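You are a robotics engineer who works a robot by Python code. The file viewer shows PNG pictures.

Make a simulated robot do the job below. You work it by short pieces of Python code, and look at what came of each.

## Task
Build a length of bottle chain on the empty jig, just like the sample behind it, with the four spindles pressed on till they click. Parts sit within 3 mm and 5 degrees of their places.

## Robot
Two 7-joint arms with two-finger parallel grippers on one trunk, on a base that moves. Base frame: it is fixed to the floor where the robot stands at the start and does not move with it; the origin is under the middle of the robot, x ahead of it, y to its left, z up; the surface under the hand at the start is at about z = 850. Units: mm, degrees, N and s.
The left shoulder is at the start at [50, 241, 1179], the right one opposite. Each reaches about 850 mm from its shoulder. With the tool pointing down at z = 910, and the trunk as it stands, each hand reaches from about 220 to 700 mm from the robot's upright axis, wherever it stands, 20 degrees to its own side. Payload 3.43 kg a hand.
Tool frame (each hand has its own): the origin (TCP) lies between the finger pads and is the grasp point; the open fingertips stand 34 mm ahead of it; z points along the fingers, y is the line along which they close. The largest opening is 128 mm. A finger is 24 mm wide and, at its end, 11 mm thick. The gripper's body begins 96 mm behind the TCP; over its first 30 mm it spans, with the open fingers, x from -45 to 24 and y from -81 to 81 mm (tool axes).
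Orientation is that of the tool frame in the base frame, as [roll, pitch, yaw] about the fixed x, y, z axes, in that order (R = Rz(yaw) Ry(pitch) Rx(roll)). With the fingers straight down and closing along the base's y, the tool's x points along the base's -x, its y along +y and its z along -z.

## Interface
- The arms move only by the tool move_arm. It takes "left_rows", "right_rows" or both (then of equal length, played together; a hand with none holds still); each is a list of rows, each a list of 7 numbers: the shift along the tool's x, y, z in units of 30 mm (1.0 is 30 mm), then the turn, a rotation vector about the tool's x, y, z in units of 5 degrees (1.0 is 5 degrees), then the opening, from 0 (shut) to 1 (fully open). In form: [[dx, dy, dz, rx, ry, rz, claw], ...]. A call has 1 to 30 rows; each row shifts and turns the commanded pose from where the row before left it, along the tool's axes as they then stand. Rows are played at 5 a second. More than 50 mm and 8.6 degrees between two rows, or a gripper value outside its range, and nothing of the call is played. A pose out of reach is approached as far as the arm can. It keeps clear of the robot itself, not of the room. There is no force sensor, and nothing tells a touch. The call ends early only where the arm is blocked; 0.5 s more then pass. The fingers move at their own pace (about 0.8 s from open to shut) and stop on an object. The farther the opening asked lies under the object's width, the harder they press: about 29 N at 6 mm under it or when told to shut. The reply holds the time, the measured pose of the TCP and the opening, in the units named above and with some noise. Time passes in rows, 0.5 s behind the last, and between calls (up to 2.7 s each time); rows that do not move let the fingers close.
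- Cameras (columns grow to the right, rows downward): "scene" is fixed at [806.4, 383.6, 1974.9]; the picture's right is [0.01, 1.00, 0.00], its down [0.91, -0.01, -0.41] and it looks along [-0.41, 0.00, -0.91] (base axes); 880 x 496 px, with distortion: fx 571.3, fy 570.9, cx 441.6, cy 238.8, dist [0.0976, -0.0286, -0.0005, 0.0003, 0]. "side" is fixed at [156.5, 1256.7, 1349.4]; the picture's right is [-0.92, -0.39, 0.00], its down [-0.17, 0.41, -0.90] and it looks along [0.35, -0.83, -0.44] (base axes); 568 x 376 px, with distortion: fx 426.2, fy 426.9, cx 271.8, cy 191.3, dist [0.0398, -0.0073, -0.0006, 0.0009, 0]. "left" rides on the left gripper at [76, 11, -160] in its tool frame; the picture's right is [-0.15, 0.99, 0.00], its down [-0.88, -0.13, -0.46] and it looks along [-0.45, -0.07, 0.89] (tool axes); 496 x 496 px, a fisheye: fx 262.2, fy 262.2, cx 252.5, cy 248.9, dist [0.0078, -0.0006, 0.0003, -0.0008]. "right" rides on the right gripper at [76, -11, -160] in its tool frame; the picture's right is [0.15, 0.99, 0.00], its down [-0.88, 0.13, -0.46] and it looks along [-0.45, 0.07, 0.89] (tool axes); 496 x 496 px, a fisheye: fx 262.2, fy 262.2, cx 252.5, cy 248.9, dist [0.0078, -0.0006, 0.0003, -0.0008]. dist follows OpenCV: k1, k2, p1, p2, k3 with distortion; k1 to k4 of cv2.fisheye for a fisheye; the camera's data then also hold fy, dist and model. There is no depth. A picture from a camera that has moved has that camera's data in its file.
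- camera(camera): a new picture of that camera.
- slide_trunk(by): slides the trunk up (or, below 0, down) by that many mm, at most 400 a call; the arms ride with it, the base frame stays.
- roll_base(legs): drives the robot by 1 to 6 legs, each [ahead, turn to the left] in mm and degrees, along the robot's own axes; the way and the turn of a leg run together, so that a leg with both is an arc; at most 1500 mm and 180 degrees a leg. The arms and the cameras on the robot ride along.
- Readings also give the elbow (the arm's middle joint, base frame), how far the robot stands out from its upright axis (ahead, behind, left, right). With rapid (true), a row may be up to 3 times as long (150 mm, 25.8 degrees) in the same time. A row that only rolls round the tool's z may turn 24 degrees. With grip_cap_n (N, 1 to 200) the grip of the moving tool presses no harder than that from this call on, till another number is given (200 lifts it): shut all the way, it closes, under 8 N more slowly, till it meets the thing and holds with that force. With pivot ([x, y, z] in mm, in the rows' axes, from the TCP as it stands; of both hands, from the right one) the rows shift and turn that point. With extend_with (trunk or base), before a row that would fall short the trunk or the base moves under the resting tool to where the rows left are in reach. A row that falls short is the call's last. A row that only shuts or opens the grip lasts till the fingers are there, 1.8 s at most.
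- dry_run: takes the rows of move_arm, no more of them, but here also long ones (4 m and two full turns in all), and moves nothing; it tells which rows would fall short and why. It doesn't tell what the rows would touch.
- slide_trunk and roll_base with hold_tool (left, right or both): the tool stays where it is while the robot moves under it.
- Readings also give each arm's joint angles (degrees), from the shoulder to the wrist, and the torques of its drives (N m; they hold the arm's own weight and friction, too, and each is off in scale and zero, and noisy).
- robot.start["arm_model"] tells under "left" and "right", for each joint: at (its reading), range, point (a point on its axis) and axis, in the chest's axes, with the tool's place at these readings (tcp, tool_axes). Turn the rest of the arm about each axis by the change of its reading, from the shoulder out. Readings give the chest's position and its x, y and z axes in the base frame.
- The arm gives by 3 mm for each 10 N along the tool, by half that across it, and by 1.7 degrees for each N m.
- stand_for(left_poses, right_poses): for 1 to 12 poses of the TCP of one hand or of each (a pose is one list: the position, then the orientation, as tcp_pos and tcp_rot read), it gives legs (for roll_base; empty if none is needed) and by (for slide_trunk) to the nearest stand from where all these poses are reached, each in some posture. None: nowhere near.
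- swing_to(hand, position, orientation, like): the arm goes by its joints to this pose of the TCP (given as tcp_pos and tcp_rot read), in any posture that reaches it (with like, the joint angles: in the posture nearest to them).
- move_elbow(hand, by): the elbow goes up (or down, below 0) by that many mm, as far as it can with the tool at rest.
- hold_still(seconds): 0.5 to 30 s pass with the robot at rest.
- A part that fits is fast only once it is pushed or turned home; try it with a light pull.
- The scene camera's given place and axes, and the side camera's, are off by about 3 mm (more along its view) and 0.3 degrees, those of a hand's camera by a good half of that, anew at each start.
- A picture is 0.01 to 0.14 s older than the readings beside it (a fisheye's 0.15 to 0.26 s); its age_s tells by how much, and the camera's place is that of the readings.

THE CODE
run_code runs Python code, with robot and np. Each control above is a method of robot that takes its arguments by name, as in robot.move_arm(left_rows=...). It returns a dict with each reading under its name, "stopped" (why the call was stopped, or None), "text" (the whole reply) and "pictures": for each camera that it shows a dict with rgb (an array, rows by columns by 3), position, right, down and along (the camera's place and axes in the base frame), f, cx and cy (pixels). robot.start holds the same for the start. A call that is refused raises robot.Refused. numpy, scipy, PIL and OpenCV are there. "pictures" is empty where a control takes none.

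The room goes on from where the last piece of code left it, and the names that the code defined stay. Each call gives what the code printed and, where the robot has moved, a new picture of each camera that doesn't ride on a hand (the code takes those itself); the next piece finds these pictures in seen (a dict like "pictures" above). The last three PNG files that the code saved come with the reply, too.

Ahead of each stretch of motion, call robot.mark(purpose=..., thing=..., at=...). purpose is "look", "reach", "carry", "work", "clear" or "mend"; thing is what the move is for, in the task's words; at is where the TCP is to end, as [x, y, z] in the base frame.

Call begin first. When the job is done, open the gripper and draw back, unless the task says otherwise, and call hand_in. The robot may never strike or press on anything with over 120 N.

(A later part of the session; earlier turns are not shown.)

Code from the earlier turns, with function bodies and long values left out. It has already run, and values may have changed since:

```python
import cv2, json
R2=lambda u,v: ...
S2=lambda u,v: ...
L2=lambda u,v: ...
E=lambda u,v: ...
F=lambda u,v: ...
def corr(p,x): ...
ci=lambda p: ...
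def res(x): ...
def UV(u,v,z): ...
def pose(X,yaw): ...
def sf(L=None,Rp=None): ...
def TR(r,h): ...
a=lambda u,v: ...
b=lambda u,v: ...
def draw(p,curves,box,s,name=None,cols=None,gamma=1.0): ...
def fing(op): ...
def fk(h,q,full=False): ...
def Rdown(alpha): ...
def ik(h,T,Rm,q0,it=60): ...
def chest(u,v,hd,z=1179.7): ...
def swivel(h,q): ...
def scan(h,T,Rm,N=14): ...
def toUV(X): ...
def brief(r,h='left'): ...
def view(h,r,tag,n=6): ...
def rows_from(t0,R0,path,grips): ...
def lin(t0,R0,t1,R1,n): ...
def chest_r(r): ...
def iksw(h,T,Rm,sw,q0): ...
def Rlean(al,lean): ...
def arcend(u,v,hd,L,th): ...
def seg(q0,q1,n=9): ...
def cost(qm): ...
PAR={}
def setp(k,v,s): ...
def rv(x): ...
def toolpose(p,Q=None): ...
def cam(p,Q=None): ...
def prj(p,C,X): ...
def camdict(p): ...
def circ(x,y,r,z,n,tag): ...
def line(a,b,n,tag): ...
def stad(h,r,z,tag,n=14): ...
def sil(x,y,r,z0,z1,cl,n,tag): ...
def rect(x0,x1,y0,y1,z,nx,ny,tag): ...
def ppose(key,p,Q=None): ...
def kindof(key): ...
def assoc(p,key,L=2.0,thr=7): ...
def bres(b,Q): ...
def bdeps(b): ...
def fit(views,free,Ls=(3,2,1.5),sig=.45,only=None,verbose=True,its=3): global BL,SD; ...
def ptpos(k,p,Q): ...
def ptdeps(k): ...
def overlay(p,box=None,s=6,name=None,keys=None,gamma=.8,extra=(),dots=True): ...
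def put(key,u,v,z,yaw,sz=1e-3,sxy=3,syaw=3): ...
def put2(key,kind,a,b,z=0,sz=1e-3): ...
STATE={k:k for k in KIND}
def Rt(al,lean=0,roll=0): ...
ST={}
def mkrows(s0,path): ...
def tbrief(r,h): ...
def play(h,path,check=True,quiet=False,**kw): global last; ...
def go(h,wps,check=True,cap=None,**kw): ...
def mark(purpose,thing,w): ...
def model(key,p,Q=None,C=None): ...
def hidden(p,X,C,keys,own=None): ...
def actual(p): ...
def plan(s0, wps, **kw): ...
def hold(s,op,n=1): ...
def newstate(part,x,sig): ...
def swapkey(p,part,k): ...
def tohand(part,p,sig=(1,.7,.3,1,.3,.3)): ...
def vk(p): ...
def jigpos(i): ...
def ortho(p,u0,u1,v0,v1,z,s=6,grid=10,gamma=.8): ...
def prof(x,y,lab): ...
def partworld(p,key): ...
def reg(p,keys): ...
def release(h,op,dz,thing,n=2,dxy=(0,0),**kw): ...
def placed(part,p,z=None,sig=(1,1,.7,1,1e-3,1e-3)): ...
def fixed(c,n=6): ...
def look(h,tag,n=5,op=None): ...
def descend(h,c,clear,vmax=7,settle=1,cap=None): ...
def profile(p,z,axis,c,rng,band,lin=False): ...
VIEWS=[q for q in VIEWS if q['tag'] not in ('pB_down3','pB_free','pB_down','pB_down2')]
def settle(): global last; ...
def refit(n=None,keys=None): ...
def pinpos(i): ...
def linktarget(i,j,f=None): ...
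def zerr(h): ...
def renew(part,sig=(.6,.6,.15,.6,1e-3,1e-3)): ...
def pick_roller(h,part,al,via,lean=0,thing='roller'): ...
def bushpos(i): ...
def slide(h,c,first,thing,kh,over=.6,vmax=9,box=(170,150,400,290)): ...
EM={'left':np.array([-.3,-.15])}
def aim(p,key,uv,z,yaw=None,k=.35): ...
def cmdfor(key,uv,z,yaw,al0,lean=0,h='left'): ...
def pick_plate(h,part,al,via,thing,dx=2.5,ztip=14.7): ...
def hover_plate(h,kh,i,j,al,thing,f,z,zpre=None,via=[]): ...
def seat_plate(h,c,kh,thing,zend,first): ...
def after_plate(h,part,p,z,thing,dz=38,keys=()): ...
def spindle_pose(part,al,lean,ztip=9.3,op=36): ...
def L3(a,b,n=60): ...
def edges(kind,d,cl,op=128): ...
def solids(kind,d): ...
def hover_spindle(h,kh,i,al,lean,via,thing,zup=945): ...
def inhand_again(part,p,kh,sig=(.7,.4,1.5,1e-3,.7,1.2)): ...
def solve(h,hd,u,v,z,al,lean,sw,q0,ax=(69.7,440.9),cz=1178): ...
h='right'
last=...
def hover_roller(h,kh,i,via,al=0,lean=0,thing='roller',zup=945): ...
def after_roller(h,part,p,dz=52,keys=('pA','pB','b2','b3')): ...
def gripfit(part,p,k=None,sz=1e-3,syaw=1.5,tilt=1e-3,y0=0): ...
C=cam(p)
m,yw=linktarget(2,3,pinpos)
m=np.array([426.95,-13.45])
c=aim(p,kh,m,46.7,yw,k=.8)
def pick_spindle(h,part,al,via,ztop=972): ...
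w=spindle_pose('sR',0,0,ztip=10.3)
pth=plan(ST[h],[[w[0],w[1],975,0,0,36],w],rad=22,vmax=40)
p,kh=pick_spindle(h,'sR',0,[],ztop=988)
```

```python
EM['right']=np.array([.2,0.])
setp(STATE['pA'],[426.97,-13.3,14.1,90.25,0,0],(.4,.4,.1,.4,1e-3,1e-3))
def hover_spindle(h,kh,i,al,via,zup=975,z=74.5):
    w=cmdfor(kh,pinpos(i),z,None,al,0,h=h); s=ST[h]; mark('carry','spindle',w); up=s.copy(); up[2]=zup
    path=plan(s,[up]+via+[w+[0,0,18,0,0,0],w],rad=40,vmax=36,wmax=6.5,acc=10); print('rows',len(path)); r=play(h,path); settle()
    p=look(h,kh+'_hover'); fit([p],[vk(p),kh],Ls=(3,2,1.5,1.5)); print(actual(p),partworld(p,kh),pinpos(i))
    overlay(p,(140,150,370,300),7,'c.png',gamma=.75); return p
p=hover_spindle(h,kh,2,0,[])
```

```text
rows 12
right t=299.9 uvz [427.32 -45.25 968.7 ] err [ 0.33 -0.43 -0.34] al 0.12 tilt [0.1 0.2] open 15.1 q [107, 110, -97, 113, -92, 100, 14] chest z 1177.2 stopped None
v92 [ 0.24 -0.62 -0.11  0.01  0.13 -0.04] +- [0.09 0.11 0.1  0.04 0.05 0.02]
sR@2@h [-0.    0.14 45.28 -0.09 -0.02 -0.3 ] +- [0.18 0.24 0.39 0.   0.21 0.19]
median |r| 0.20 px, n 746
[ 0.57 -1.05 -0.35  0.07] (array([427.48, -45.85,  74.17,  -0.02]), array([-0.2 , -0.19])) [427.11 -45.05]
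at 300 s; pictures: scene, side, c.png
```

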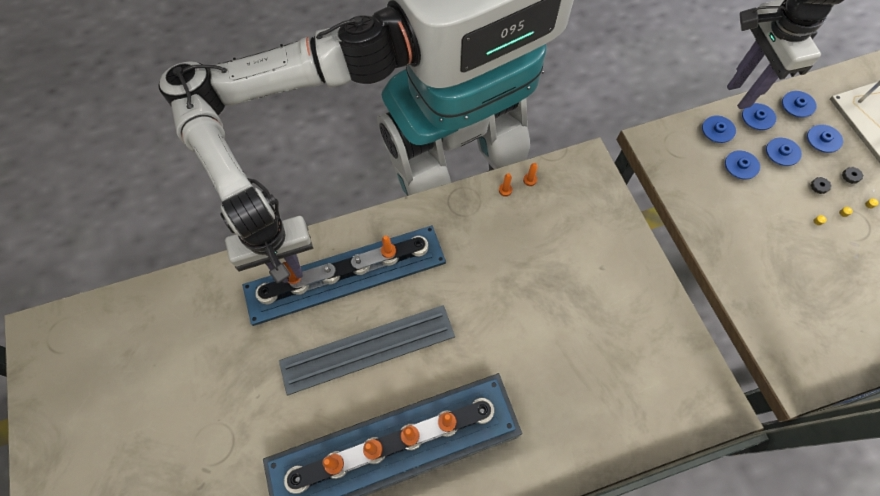

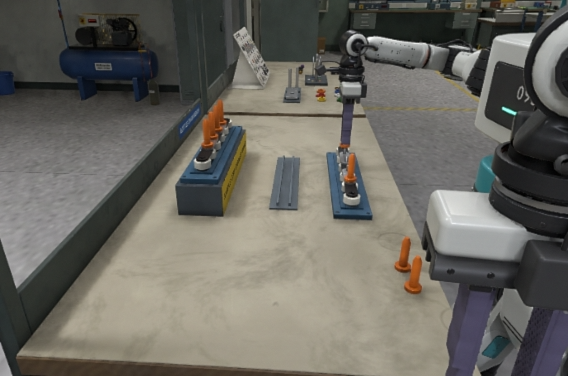

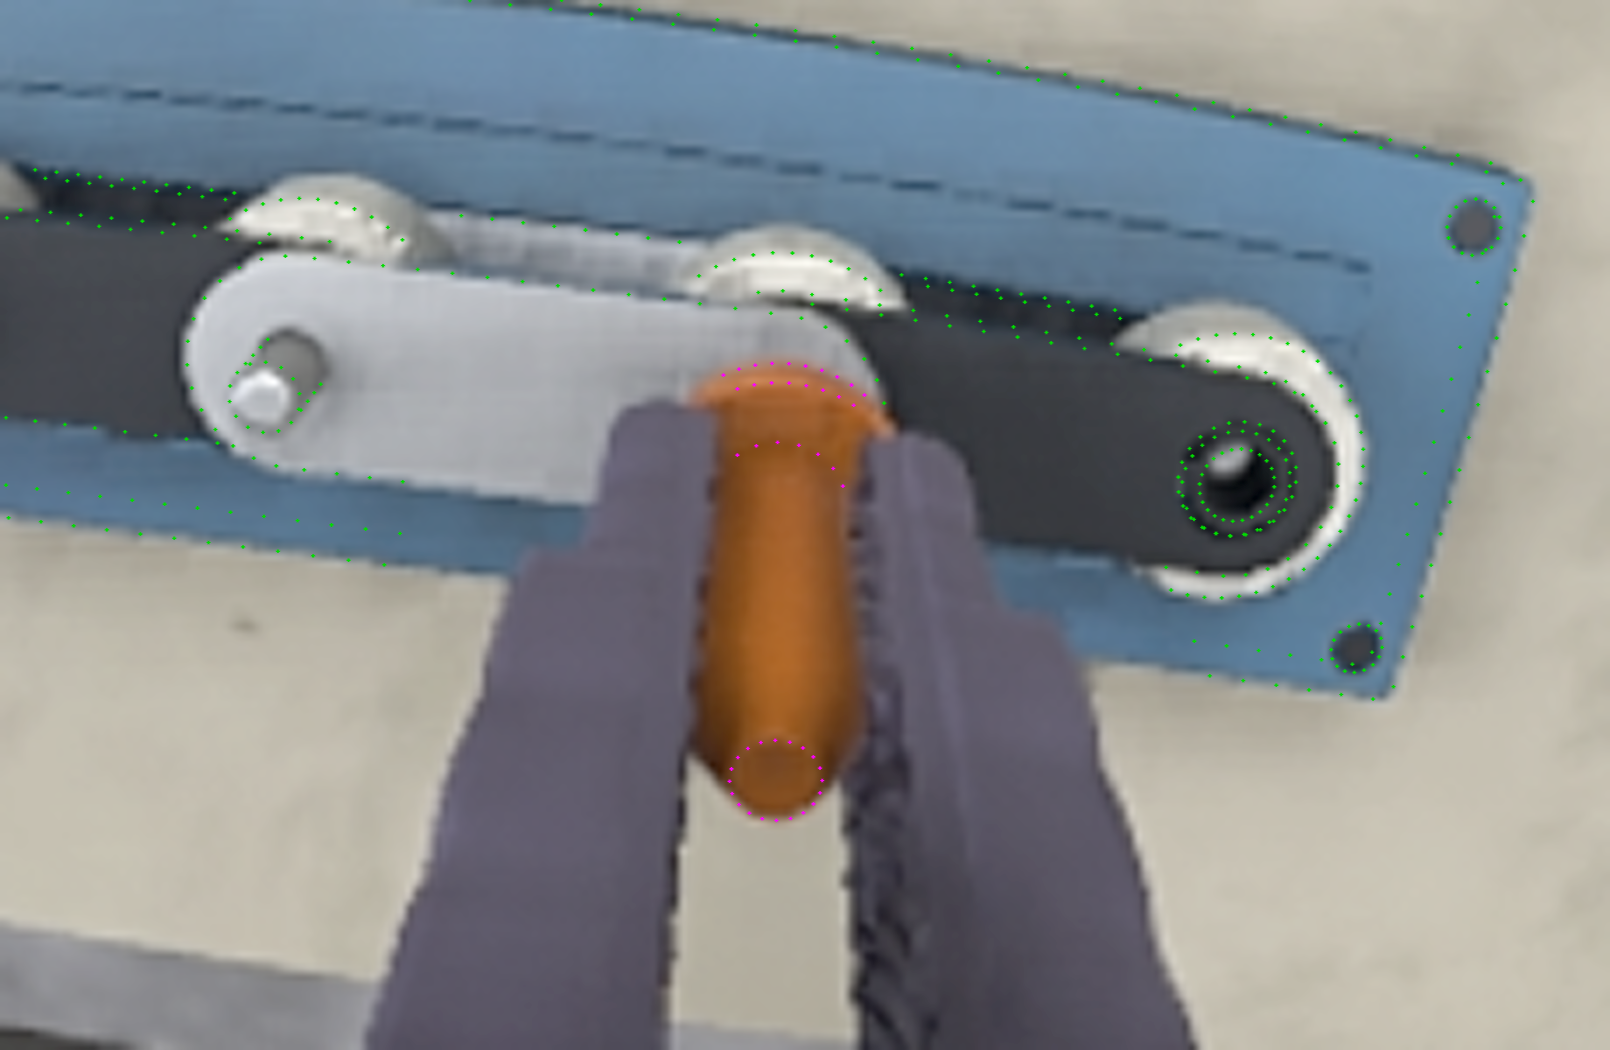

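```python
def press_spindle(h,p,kh,i,part,tgt=None):
    c=aim(p,kh,pinpos(i) if tgt is None else tgt,52.3,k=.8); s=ST[h]
    mark('carry','spindle',c)
    a=c.copy(); a[2]=s[2]-1; b=c.copy(); b[2]=c[2]+7
    play(h,np.vstack([[a],plan(a,[b],vmax=4.5,acc=3.5)])); e=zerr(h)
    if e<2.4:
        c2=c.copy(); c2[2]-=12; mark('work','spindle',c); go(h,[c2],vmax=4,acc=4)
    else: print('HELD UP')
    settle()
    q=look(h,kh+'_press'); k2=inhand_again(part,q,kh,sig=(.5,.4,.4,1e-3,.5,.7)); fit([q],[vk(q),k2],Ls=(3,2,1.5,1.5)); VIEWS.pop()
    print(partworld(q,k2),actual(q),last[h+'_joint torques'],'tool z',toolpose(q)[0][2]); overlay(q,(140,150,370,300),6,'b.png',gamma=.65,dots=False)
    return q,c,k2
print(last['right_joint torques'])
pp,c,k2=press_spindle(h,p,kh,2,'sR')
```

```text
[3.35, -4.27, 5.94, 0.39, -0.01, 0.19, -0.05]
part [427.48 -45.85  74.17  -0.02] tilt [-0.2  -0.19] target [427.11 -45.05] None shift [ -0.37   0.8  -21.87   0.  ]
blended shift [-0.29  0.59]
right t=301.9 uvz [426.5  -44.86 955.  ] err [-0.19 -0.64  0.83] al 0.12 tilt [-0.   0.2] open 15.1 q [106, 110, -99, 114, -92, 98, 14] chest z 1177.2 stopped None
right t=303.4 uvz [425.61 -44.67 945.7 ] err [-1.08 -0.44 10.53] al 0.22 tilt [ 0.  -0.1] open 15.2 q [106, 110, -100, 113, -93, 96, 14] chest z 1176.7 stopped None
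v93 [ 1.49 -0.48  0.88  0.02  0.05 -0.09] +- [0.07 0.09 0.09 0.04 0.05 0.02]
sR@3@h [ 0.37  0.27 45.3  -0.09 -0.01 -0.6 ] +- [0.21 0.26 0.38 0.   0.24 0.23]
median |r| 0.20 px, n 705
(array([427.66, -45.51,  51.94,  -0.05]), array([-0.72,  0.08])) [ 0.5  -0.96 11.31  0.05] [-2.25, -2.63, -1.93, 1.78, 1.27, -0.74, -0.05] tool z 946.475696118802
at 304 s; pictures: scene, side, b.png
```

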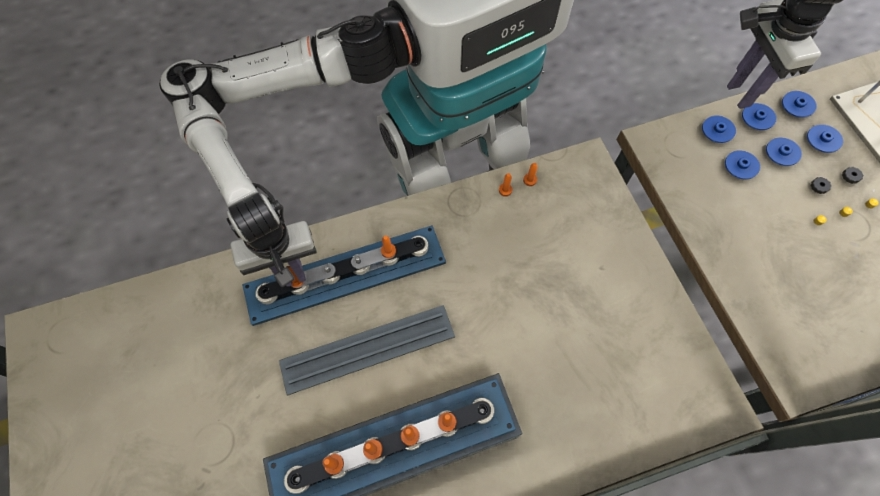

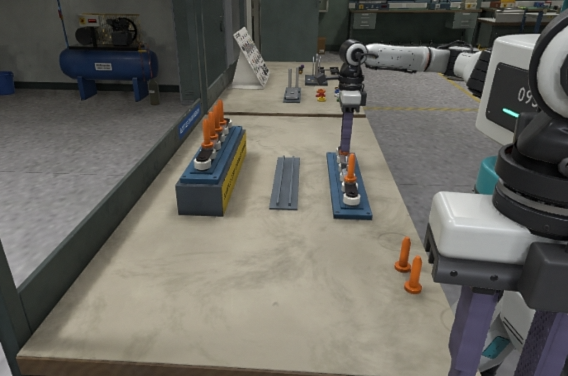

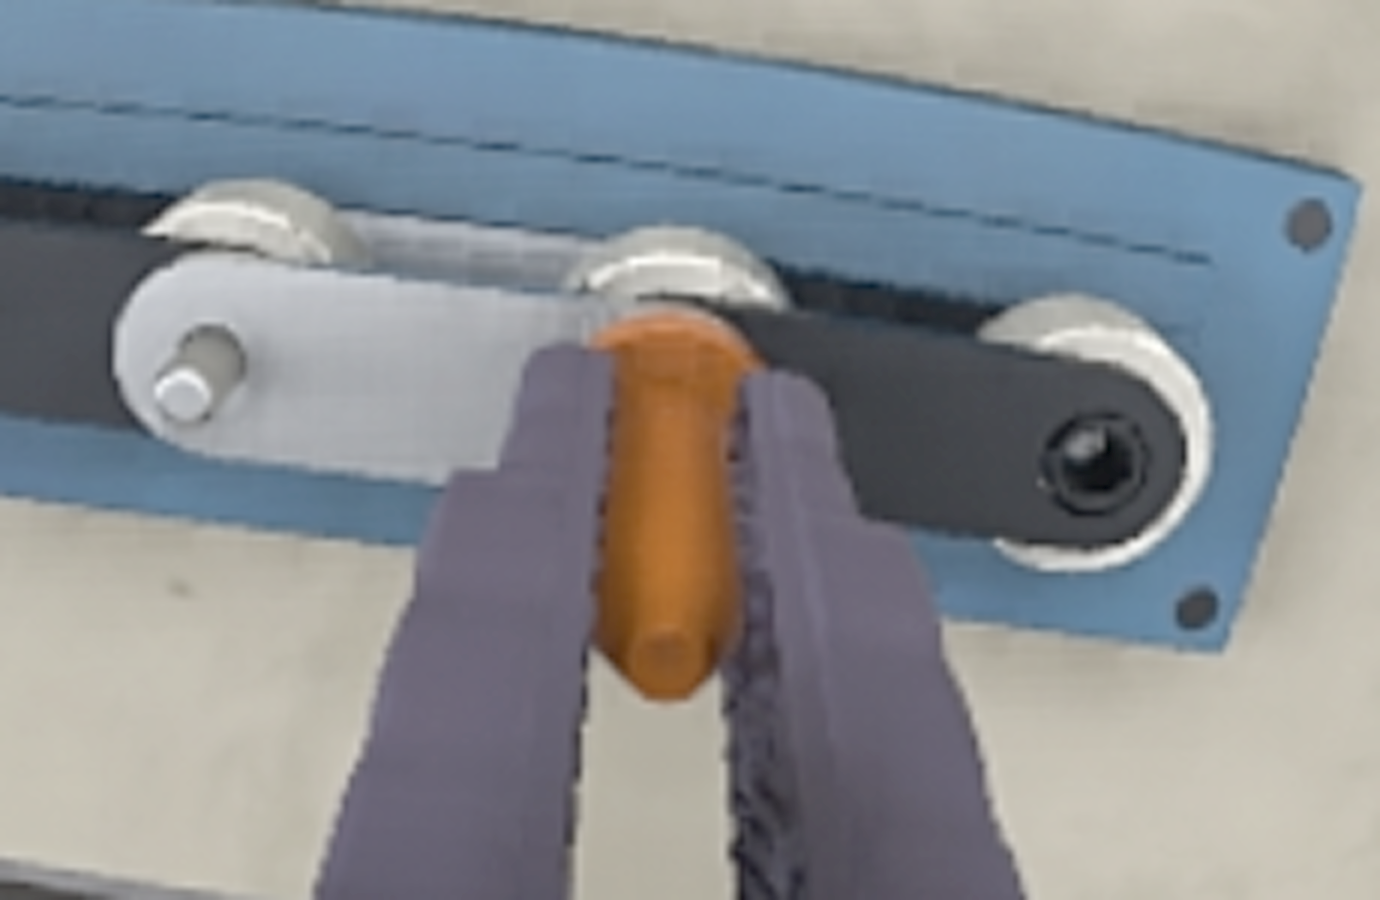

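```python
def shift_of(a,b,box):
    x0,y0,x1,y1=box; g=lambda q:cv2.GaussianBlur(cv2.cvtColor(q['rgb'],cv2.COLOR_RGB2GRAY).astype(np.float32),(0,0),.6)
    M=np.array([[1,0,x0],[0,1,y0]],np.float32)
    cc,M=cv2.findTransformECC(g(a)[y0:y1,x0:x1].copy(),g(b),M,cv2.MOTION_TRANSLATION,(3,100,1e-6),None,1); return np.round(M[:,2]-[x0,y0],2),round(cc,3)
def pull_spindle(h,pp,c,k2,part,boxes,dz=4.2):
    c4=ST[h].copy(); c4[2]=c[2]+dz; mark('work','spindle',c4); go(h,[c4],vmax=6,acc=4); settle()
    q=look(h,part+'_pull'); VIEWS.pop(); keys=q['keys']; q['keys']=['jig']; fit([q],[vk(q)],Ls=(3,2,1.5,1.5),verbose=False); q['keys']=keys
    print('tool rose',toolpose(q)[0]-toolpose(pp)[0],'actual-cmd',actual(q),last[h+'_joint torques'])
    for nm,bx in boxes.items(): print(nm,shift_of(pp,q,bx))
    overlay(q,(140,150,370,300),6,'c.png',gamma=.65,dots=False); return q
q=pull_spindle(h,pp,c,k2,'sR',{'neighbour pin':(160,198,186,226),'roller below':(240,185,265,199),'jig bolt':(351,180,365,195),'jig bolt 2':(332,244,347,259),'end bush':(310,214,335,238)})
```

```text
right t=305.3 uvz [427.76 -45.5  948.5 ] err [ 1.07 -1.27 -2.87] al 0.12 tilt [-0.1 -0.2] open 15.1 q [105, 110, -99, 114, -93, 97, 14] chest z 1175.7 stopped None
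median |r| 0.10 px, n 170
tool rose [-0.22 -0.2   2.51] actual-cmd [ 0.29 -1.15 -2.38  0.03] [4.56, -4.41, 8.12, 0.17, 0.01, 0.21, -0.14]
neighbour pin (array([-0.18,  0.08]), 0.988)
roller below (array([0.34, 0.11]), 0.982)
jig bolt (array([-1.05, -1.35]), 0.994)
jig bolt 2 (array([-0.89, -1.83]), 0.993)
end bush (array([ 0.31, -0.93]), 0.867)
at 306 s; pictures: scene, side, c.png
```

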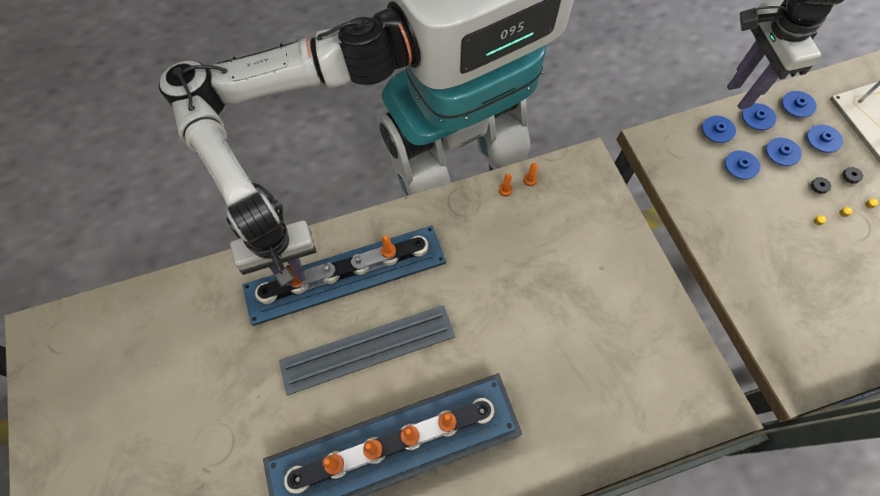

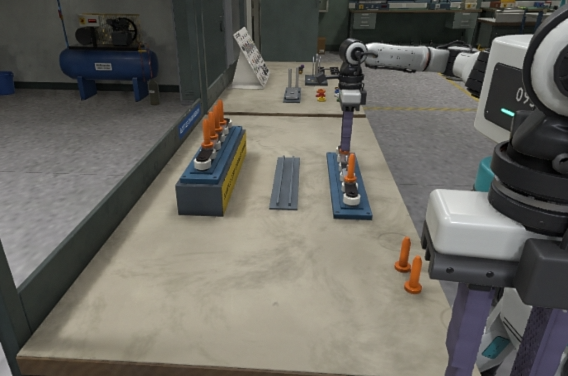

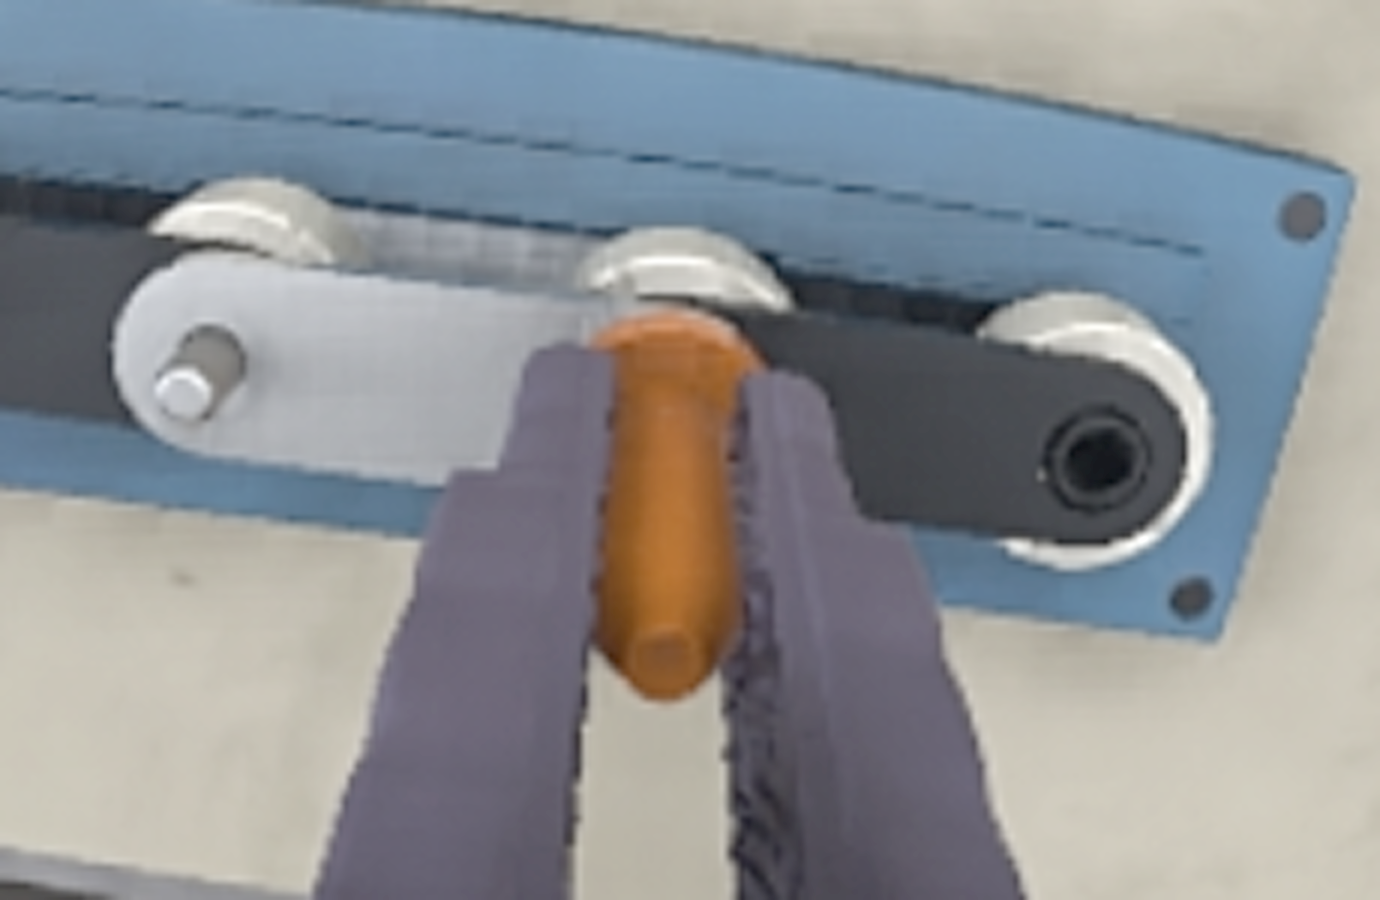

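```python
def leave_spindle(h,pp,c,part,keys,zup=1016):
    c5=c.copy(); c5[2]-=1.6; mark('work','spindle',c5); go(h,[c5],vmax=5,acc=5)
    ks=[placed(part,pp,z=52.1,sig=(1,1,1,1e-3,1,1))]+[renew(q,(.5,.5,.3,.5,1e-3,1e-3)) for q in keys]
    s1=c5.copy(); s1[5]=36; up=s1.copy(); up[2]=zup; mark('clear','spindle',up)
    play(h,np.vstack([hold(s1,36,2),plan(s1,[up],vmax=28,acc=9)]))
    q=look(h,part+'_after'); fit([q],[vk(q)]+ks,Ls=(3,2,1.5)); overlay(q,(110,120,390,270),5,'a.png',gamma=.65); return q
q=leave_spindle(h,pp,c,'sR',('pA','o1','i1','b1','i2','b2','pB','o2'))
p,kh=pick_spindle(h,'s1',0,[[490,150,1018,0,0,36],[440,350,1005,0,0,36]],ztop=990)
print(partworld(p,kh))
```

```text
right t=306.4 uvz [427.1  -45.28 945.9 ] err [ 0.4  -1.05  0.33] al 0.02 tilt [0.2 0.1] open 15.1 q [105, 110, -100, 114, -93, 96, 14] chest z 1175.2 stopped None
right t=309.1 uvz [ 425.87  -44.86 1015.6 ] err [-0.83 -0.63 -0.4 ] al 0.02 tilt [0.2 0.1] open 36.5 q [101, 108, -83, 112, -87, 107, 15] chest z 1174.8 stopped None
v95 [ 1.    0.14  1.02  0.04  0.06 -0.04] +- [0.15 0.17 0.14 0.05 0.05 0.02]
sR@4 [427.07 -45.38  52.84  -0.05  -0.01  -0.36] +- [0.24 0.15 0.82 0.   0.18 0.21]
pA@14 [426.76 -13.79  14.08  90.2    0.     0.  ] +- [0.2  0.28 0.3  0.42 0.   0.  ]
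o1@5 [426.43 -13.26  46.88  90.09  -0.32  -0.02] +- [0.15 0.21 0.29 0.29 0.   0.  ]
i1@5 [427.19 -77.07  40.95  90.2   -0.22  -0.06] +- [0.15 0.21 0.29 0.25 0.   0.  ]
b1@7 [427.48 -77.06  18.96 -89.94   0.     0.  ] +- [0.18 0.2  0.29 0.34 0.   0.  ]
i2@7 [426.69  50.21  41.32  89.49   0.06   0.04] +- [0.17 0.5  0.29 0.36 0.   0.  ]
b2@12 [427.25  49.47  18.79 -91.55   0.     0.  ] +- [0.19 0.5  0.3  0.46 0.   0.  ]
pB@18 [427.35 112.82  14.13  90.94   0.     0.  ] +- [0.19 0.29 0.29 0.37 0.   0.  ]
o2@7 [427.43 113.24  47.02  90.82  -0.06   0.02] +- [0.15 0.23 0.29 0.3  0.   0.  ]
median |r| 0.19 px, n 830
rows 19
right t=314.0 uvz [347.83 438.7  895.3 ] err [-0.56  0.73  1.76] al 0.02 tilt [0.2 0. ] open 15.4 q [90, 22, -100, 129, -97, 82, 118] chest z 1178.7 stopped None
median |r| 0.11 px, n 149
v96 [-0.69  0.11 -1.04  0.05  0.05  0.03] +- [0.12 0.11 0.21 0.07 0.08 0.04]
s1@1 [348.37 438.89   0.     0.     0.04  -0.16] +- [0.16 0.28 0.2  0.   0.25 0.17]
median |r| 0.10 px, n 186
actual-cmd [-1.24  0.84  0.72  0.13]
in hand s1@2@h [ 1.11 -0.01 45.02 -0.13 -0.03 -0.03]
(array([348.37, 438.89,   0.  ,  -0.  ]), array([-0.16, -0.04]))
at 314 s; pictures: scene, side, a.png, b.png
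```

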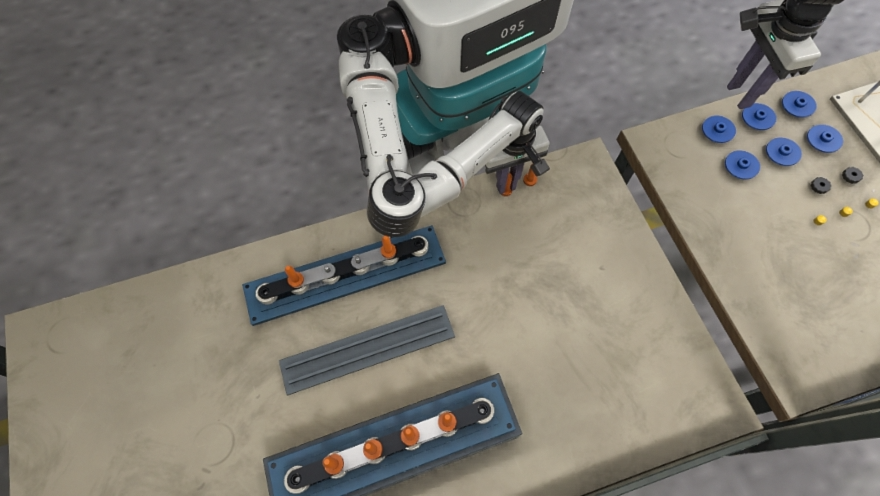

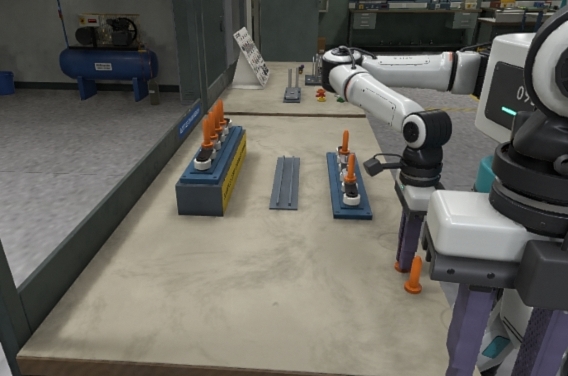

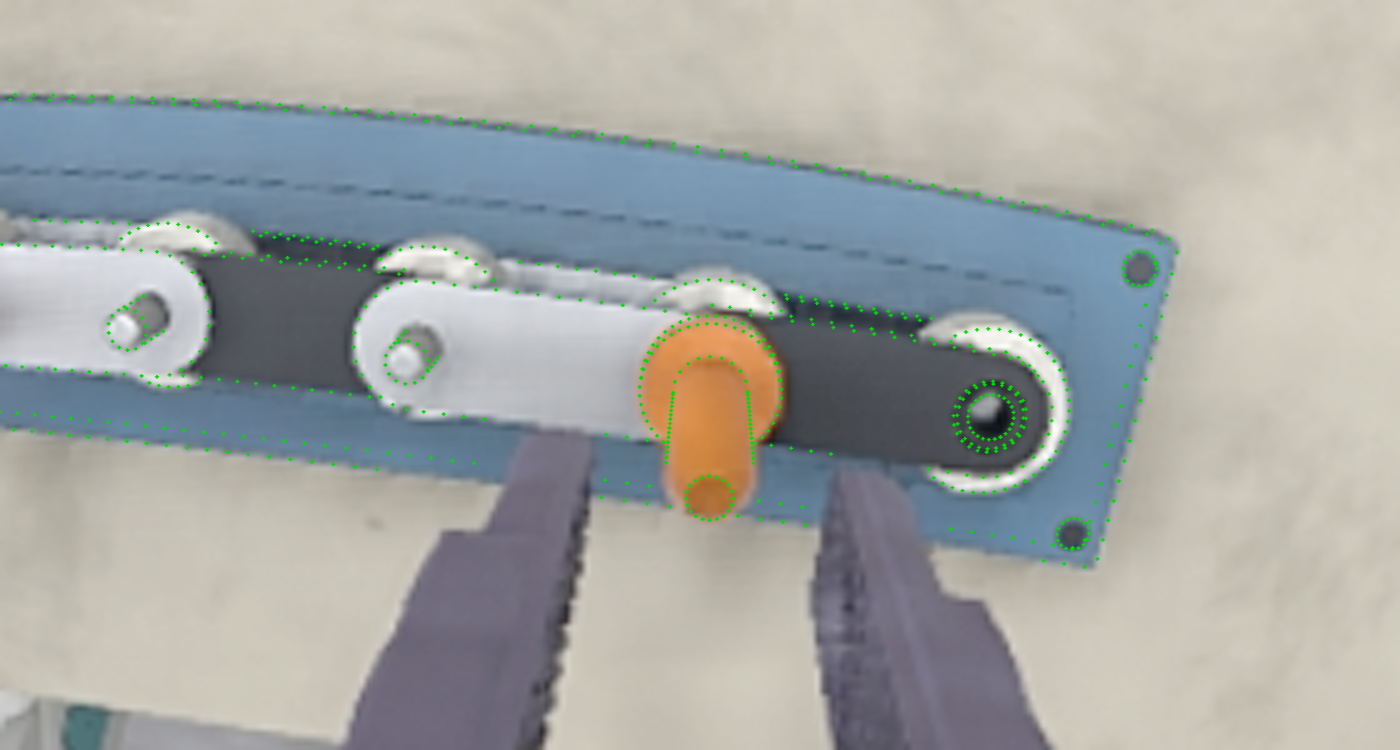

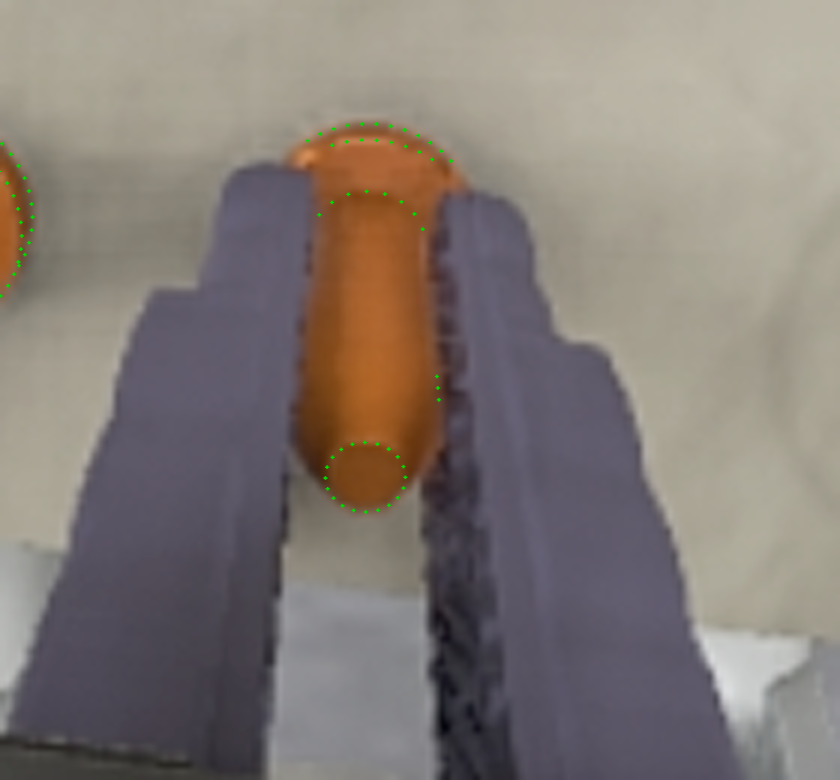

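```python
p=hover_spindle(h,kh,3,0,[[445,340,980,0,0,0],[505,140,988,0,0,0]],zup=950)
k=renew('pA',(.5,.5,.1,.4,1e-3,1e-3)); swapkey(p,'pA',k); ko=renew('o1',(.5,.5,.1,.4,1e-3,1e-3)); swapkey(p,'o1',ko); fit([p],[vk(p),k,ko,kh],Ls=(2,1.5)); print(pinpos(3),partworld(p,kh))
```

```text
rows 20
right t=318.4 uvz [423.99  18.27 967.6 ] err [-1.36  0.31 -1.16] al 0.12 tilt [0.2 0. ] open 15.4 q [97, 106, -89, 123, -88, 97, 27] chest z 1174.3 stopped None
v97 [-0.   -0.29  0.74  0.05  0.04 -0.01] +- [0.07 0.07 0.07 0.03 0.04 0.01]
s1@2@h [ 1.12 -0.08 45.06 -0.13  0.05  0.  ] +- [0.17 0.21 0.39 0.   0.19 0.17]
median |r| 0.20 px, n 844
[-1.36  0.03 -0.23  0.09] (array([425.23,  18.13,  74.25,  -0.05]), array([-0.17, -0.14])) [426.66  17.96]
v97 [ 0.01 -0.29  0.74  0.05  0.05 -0.01] +- [0.07 0.07 0.07 0.03 0.04 0.01]
pA@15 [426.78 -13.79  14.08  90.23   0.     0.  ] +- [0.19 0.5  0.1  0.38 0.   0.  ]
o1@6 [426.56 -13.35  46.87  90.    -0.32  -0.02] +- [0.14 0.24 0.1  0.3  0.   0.  ]
s1@2@h [ 1.13 -0.09 45.05 -0.13  0.06 -0.01] +- [0.17 0.21 0.39 0.   0.19 0.17]
median |r| 0.20 px, n 844
[426.65  17.96] (array([425.25,  18.14,  74.26,  -0.05]), array([-0.18, -0.15]))
at 319 s; pictures: scene, side, c.png
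```

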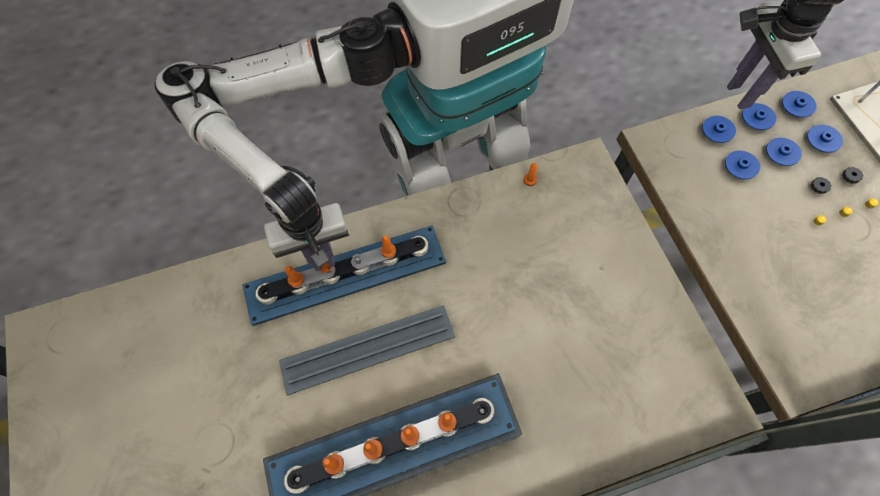

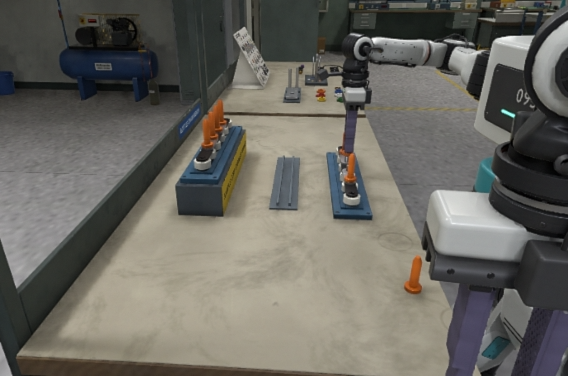

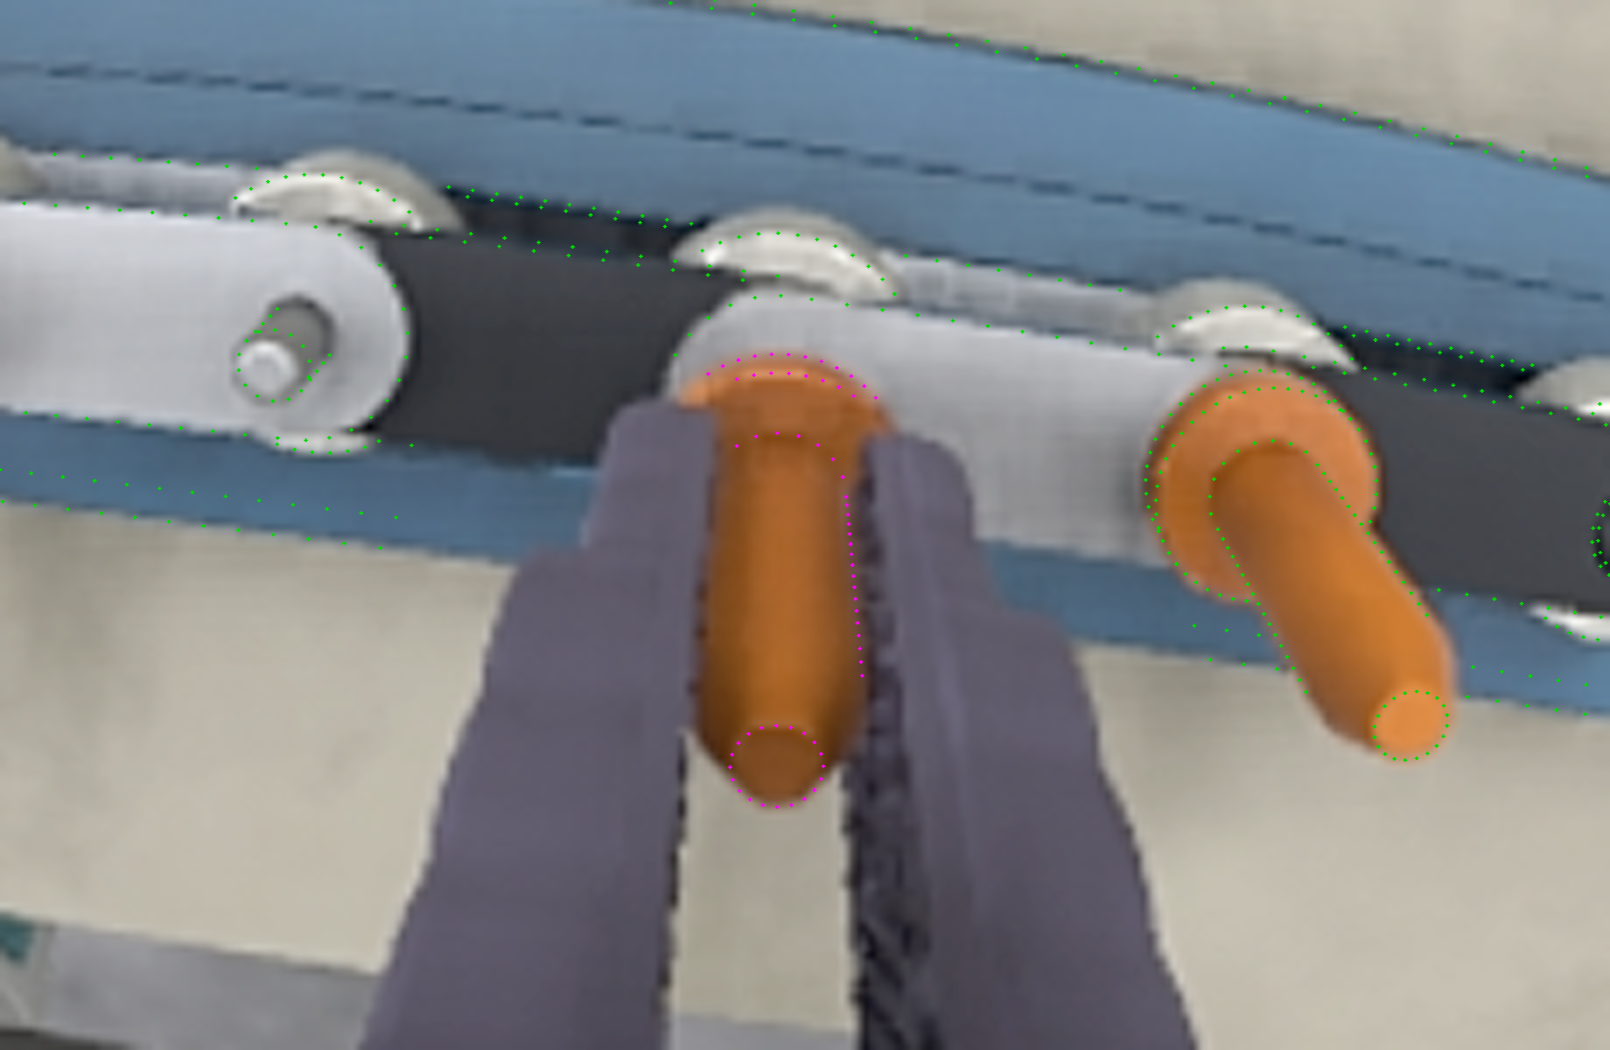

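```python
pp,c,k2=press_spindle(h,p,kh,3,'s1',tgt=np.array([426.65,18.15]))
if partworld(pp,k2)[0][2]<53:
    q=pull_spindle(h,pp,c,k2,'s1',{'neighbour spindle':(335,250,365,280),'roller below':(238,183,265,198),'jig edge':(330,150,365,172),'pin 4':(160,196,186,222)})
```

```text
part [425.25  18.14  74.26  -0.05] tilt [-0.18 -0.15] target [426.65  18.15] None shift [  1.4    0.01 -21.96   0.  ]
blended shift [1.09 0.01]
right t=320.4 uvz [426.39  18.51 952.1 ] err [-0.04  0.54 -1.71] al 0.02 tilt [0.1 0.1] open 15.4 q [96, 106, -91, 123, -89, 94, 27] chest z 1174.3 stopped None
right t=321.8 uvz [426.33  19.9  946.6 ] err [-0.1   1.94 11.79] al 0.22 tilt [ 0.4 -0.2] open 15.3 q [94, 106, -92, 123, -90, 92, 27] chest z 1175.4 stopped None
v98 [-0.63 -1.48  0.38  0.05 -0.03 -0.05] +- [0.05 0.06 0.06 0.03 0.04 0.01]
s1@3@h [ 1.44 -0.19 45.06 -0.13  0.26 -0.24] +- [0.19 0.19 0.38 0.   0.2  0.19]
median |r| 0.20 px, n 843
(array([427.72,  18.54,  52.5 ,   0.01]), array([-0.85, -0.2 ])) [-0.64  0.42 11.98  0.14] [-1.73, -0.79, -0.97, -0.11, -0.34, -0.46, -0.03] tool z 946.7815383794428
right t=323.6 uvz [425.41  17.79 948.9 ] err [-1.03 -0.18 -2.11] al 0.12 tilt [0.1 0.4] open 15.2 q [97, 107, -94, 123, -90, 94, 27] chest z 1175.5 stopped None
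median |r| 0.19 px, n 207
tool rose [ 0.26 -1.34  2.01] actual-cmd [-0.38 -0.91 -2.21  0.09] [5.29, -2.47, 7.8, -0.01, -0.27, 0.11, -0.04]
neighbour spindle (array([-0.05, -0.05]), 0.991)
roller below (array([-0.33, -0.11]), 0.986)
jig edge (array([-0.49, -0.78]), 0.991)
pin 4 (array([-0.57, -0.51]), 0.97)
at 324 s; pictures: scene, side, b.png, c.png
```

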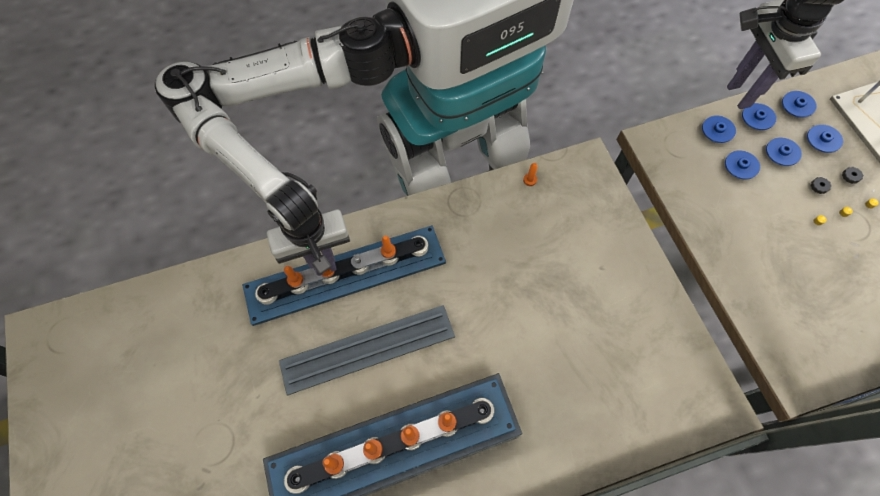

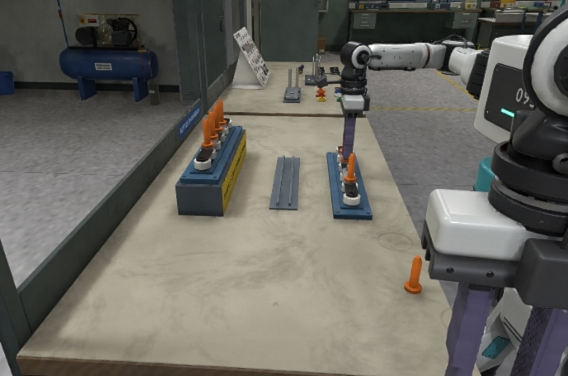

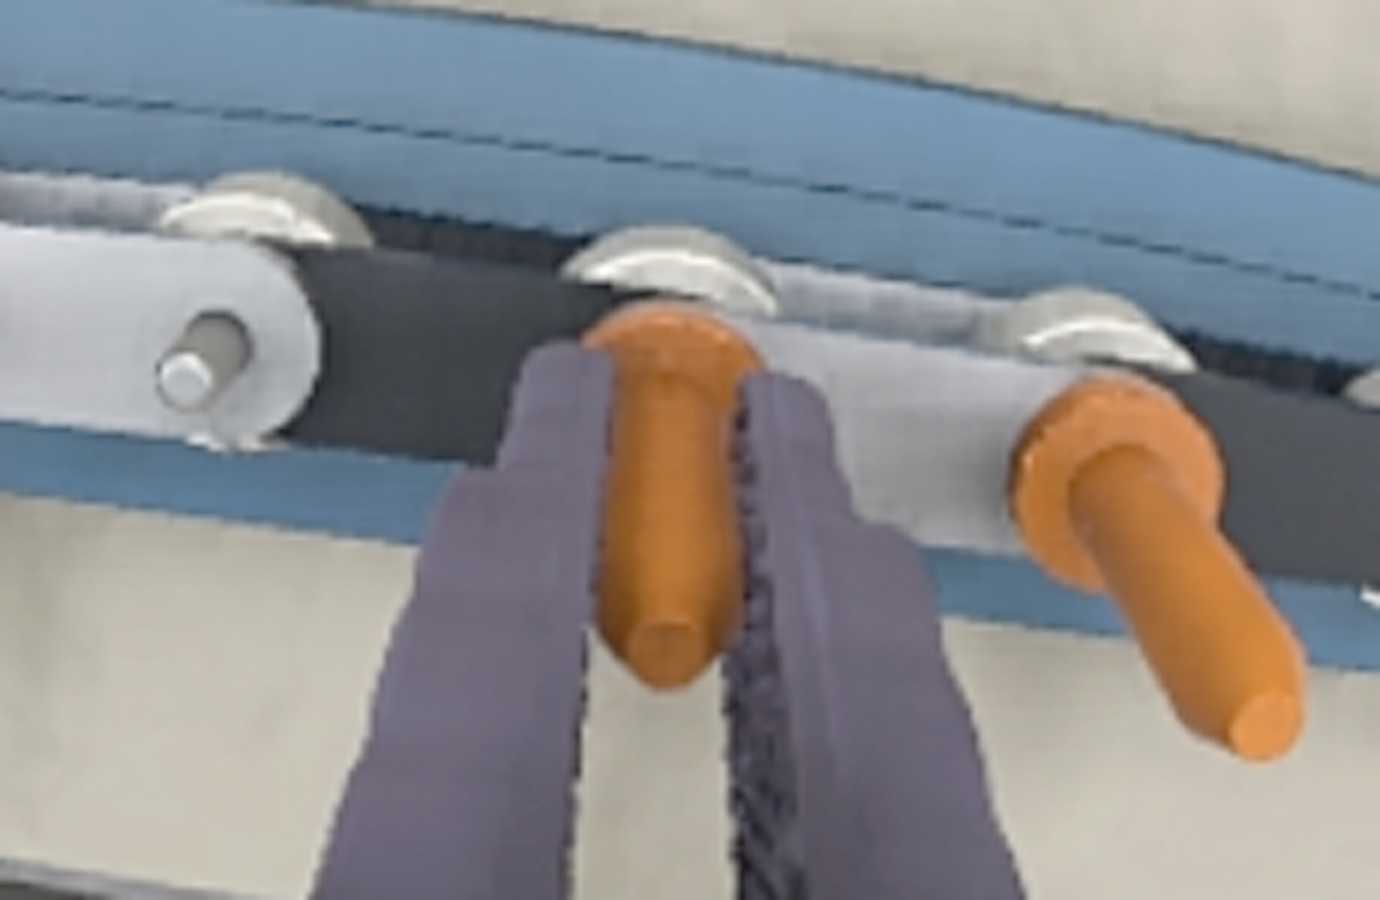

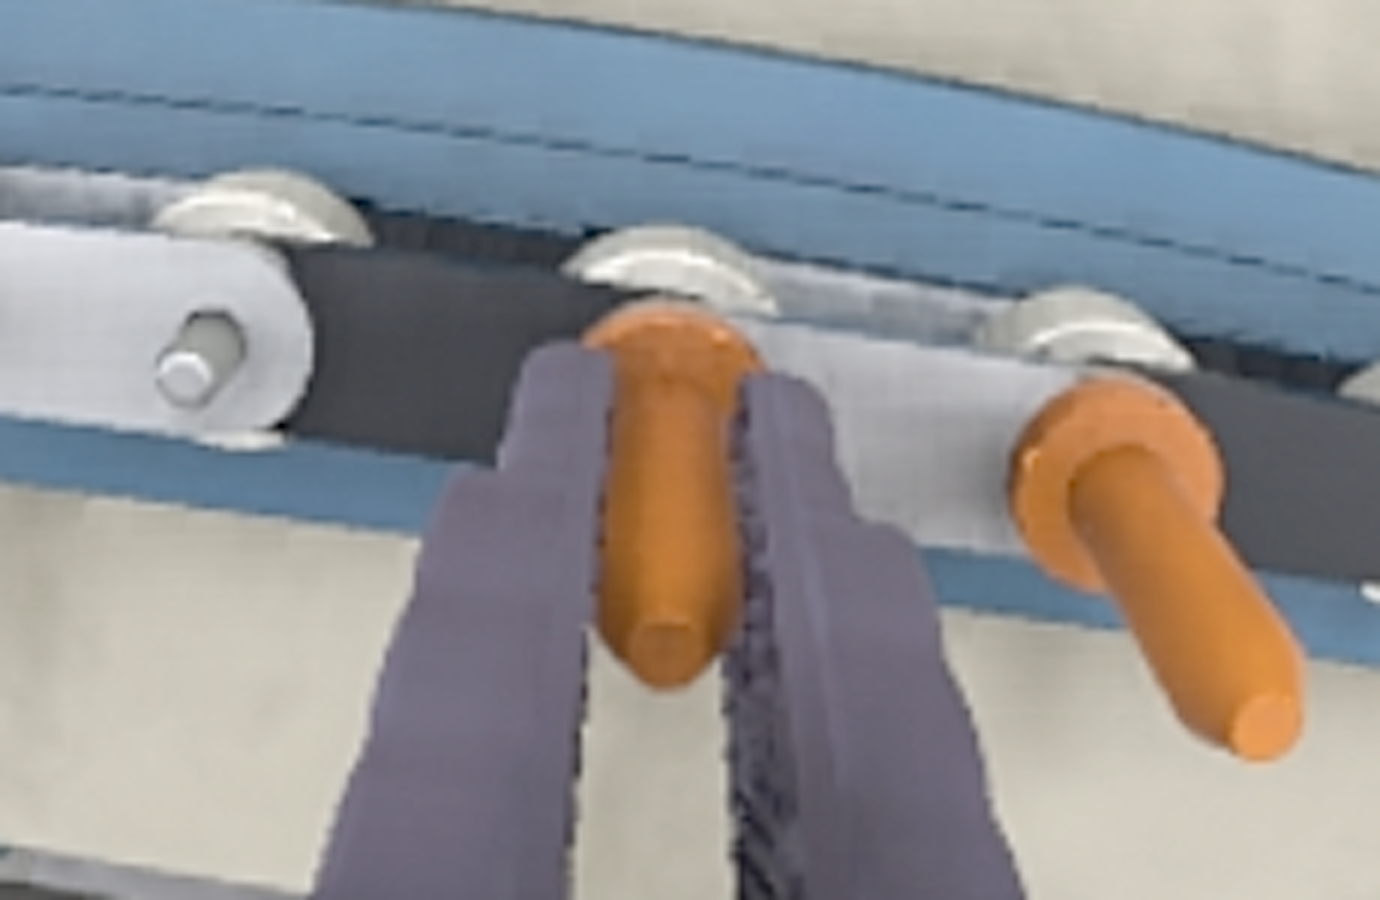

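```python
q=leave_spindle(h,pp,c,'s1',('pA','o1','i1','b1','i2','b2','pB','o2'))
p,kh=pick_spindle(h,'s2',0,[[480,160,1020,0,0,36],[435,370,1005,0,0,36]],ztop=990)
print(partworld(p,kh))
```

```text
right t=325.3 uvz [426.23  18.04 947.1 ] err [-0.2   0.07  1.89] al 0.22 tilt [ 0.6 -0.2] open 15.2 q [97, 107, -94, 123, -90, 93, 27] chest z 1174.6 stopped None
right t=327.8 uvz [ 426.55   18.03 1015.4 ] err [ 0.11  0.07 -0.6 ] al 0.02 tilt [0.2 0.1] open 36.0 q [100, 104, -83, 121, -83, 106, 28] chest z 1174.5 stopped None
v100 [-1.76  0.35 -1.52 -0.14  0.06  0.  ] +- [0.11 0.11 0.09 0.03 0.05 0.02]
s1@4 [427.46  18.18  53.21   0.01  -0.03  -0.53] +- [0.25 0.14 0.85 0.   0.18 0.23]
pA@16 [426.95 -13.79  14.07  90.23   0.     0.  ] +- [0.21 0.5  0.3  0.46 0.   0.  ]
o1@7 [426.96 -13.35  46.82  90.05  -0.32  -0.02] +- [0.16 0.5  0.3  0.37 0.   0.  ]
i1@6 [427.11 -77.09  40.98  90.15  -0.22  -0.06] +- [0.15 0.22 0.28 0.26 0.   0.  ]
b1@8 [427.53 -76.83  18.91 -89.94   0.     0.  ] +- [0.18 0.23 0.29 0.34 0.   0.  ]
i2@8 [426.87  50.21  41.3   89.33   0.06   0.04] +- [0.17 0.5  0.3  0.35 0.   0.  ]
b2@13 [427.5   49.47  18.77 -91.52   0.     0.  ] +- [0.19 0.5  0.3  0.46 0.   0.  ]
pB@19 [427.36 112.68  14.1   91.04   0.     0.  ] +- [0.2  0.22 0.3  0.38 0.   0.  ]
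o2@8 [427.14 113.52  47.02  90.74  -0.06   0.02] +- [0.14 0.19 0.29 0.28 0.   0.  ]
median |r| 0.20 px, n 901
rows 19
right t=332.7 uvz [341.67 499.16 892.5 ] err [-0.76 -0.74 -1.04] al 0.02 tilt [0.1 0.1] open 15.1 q [92, 10, -101, 119, -94, 80, 120] chest z 1175.5 stopped None
median |r| 0.09 px, n 7
v101 [ 0.26  0.29 -0.35  0.03  0.01  0.03] +- [0.49 0.49 0.44 0.08 0.1  0.09]
s2@1 [341.89 499.41   0.01   0.     0.25  -0.2 ] +- [0.52 0.54 0.2  0.   0.28 0.2 ]
median |r| 0.11 px, n 39
actual-cmd [-0.5  -0.45 -1.39  0.1 ]
in hand s2@2@h [-0.12  0.15 42.91 -0.1   0.1  -0.09]
(array([341.89, 499.41,   0.01,  -0.  ]), array([-0.2 , -0.25]))
at 333 s; pictures: scene, side, a.png, b.png
```

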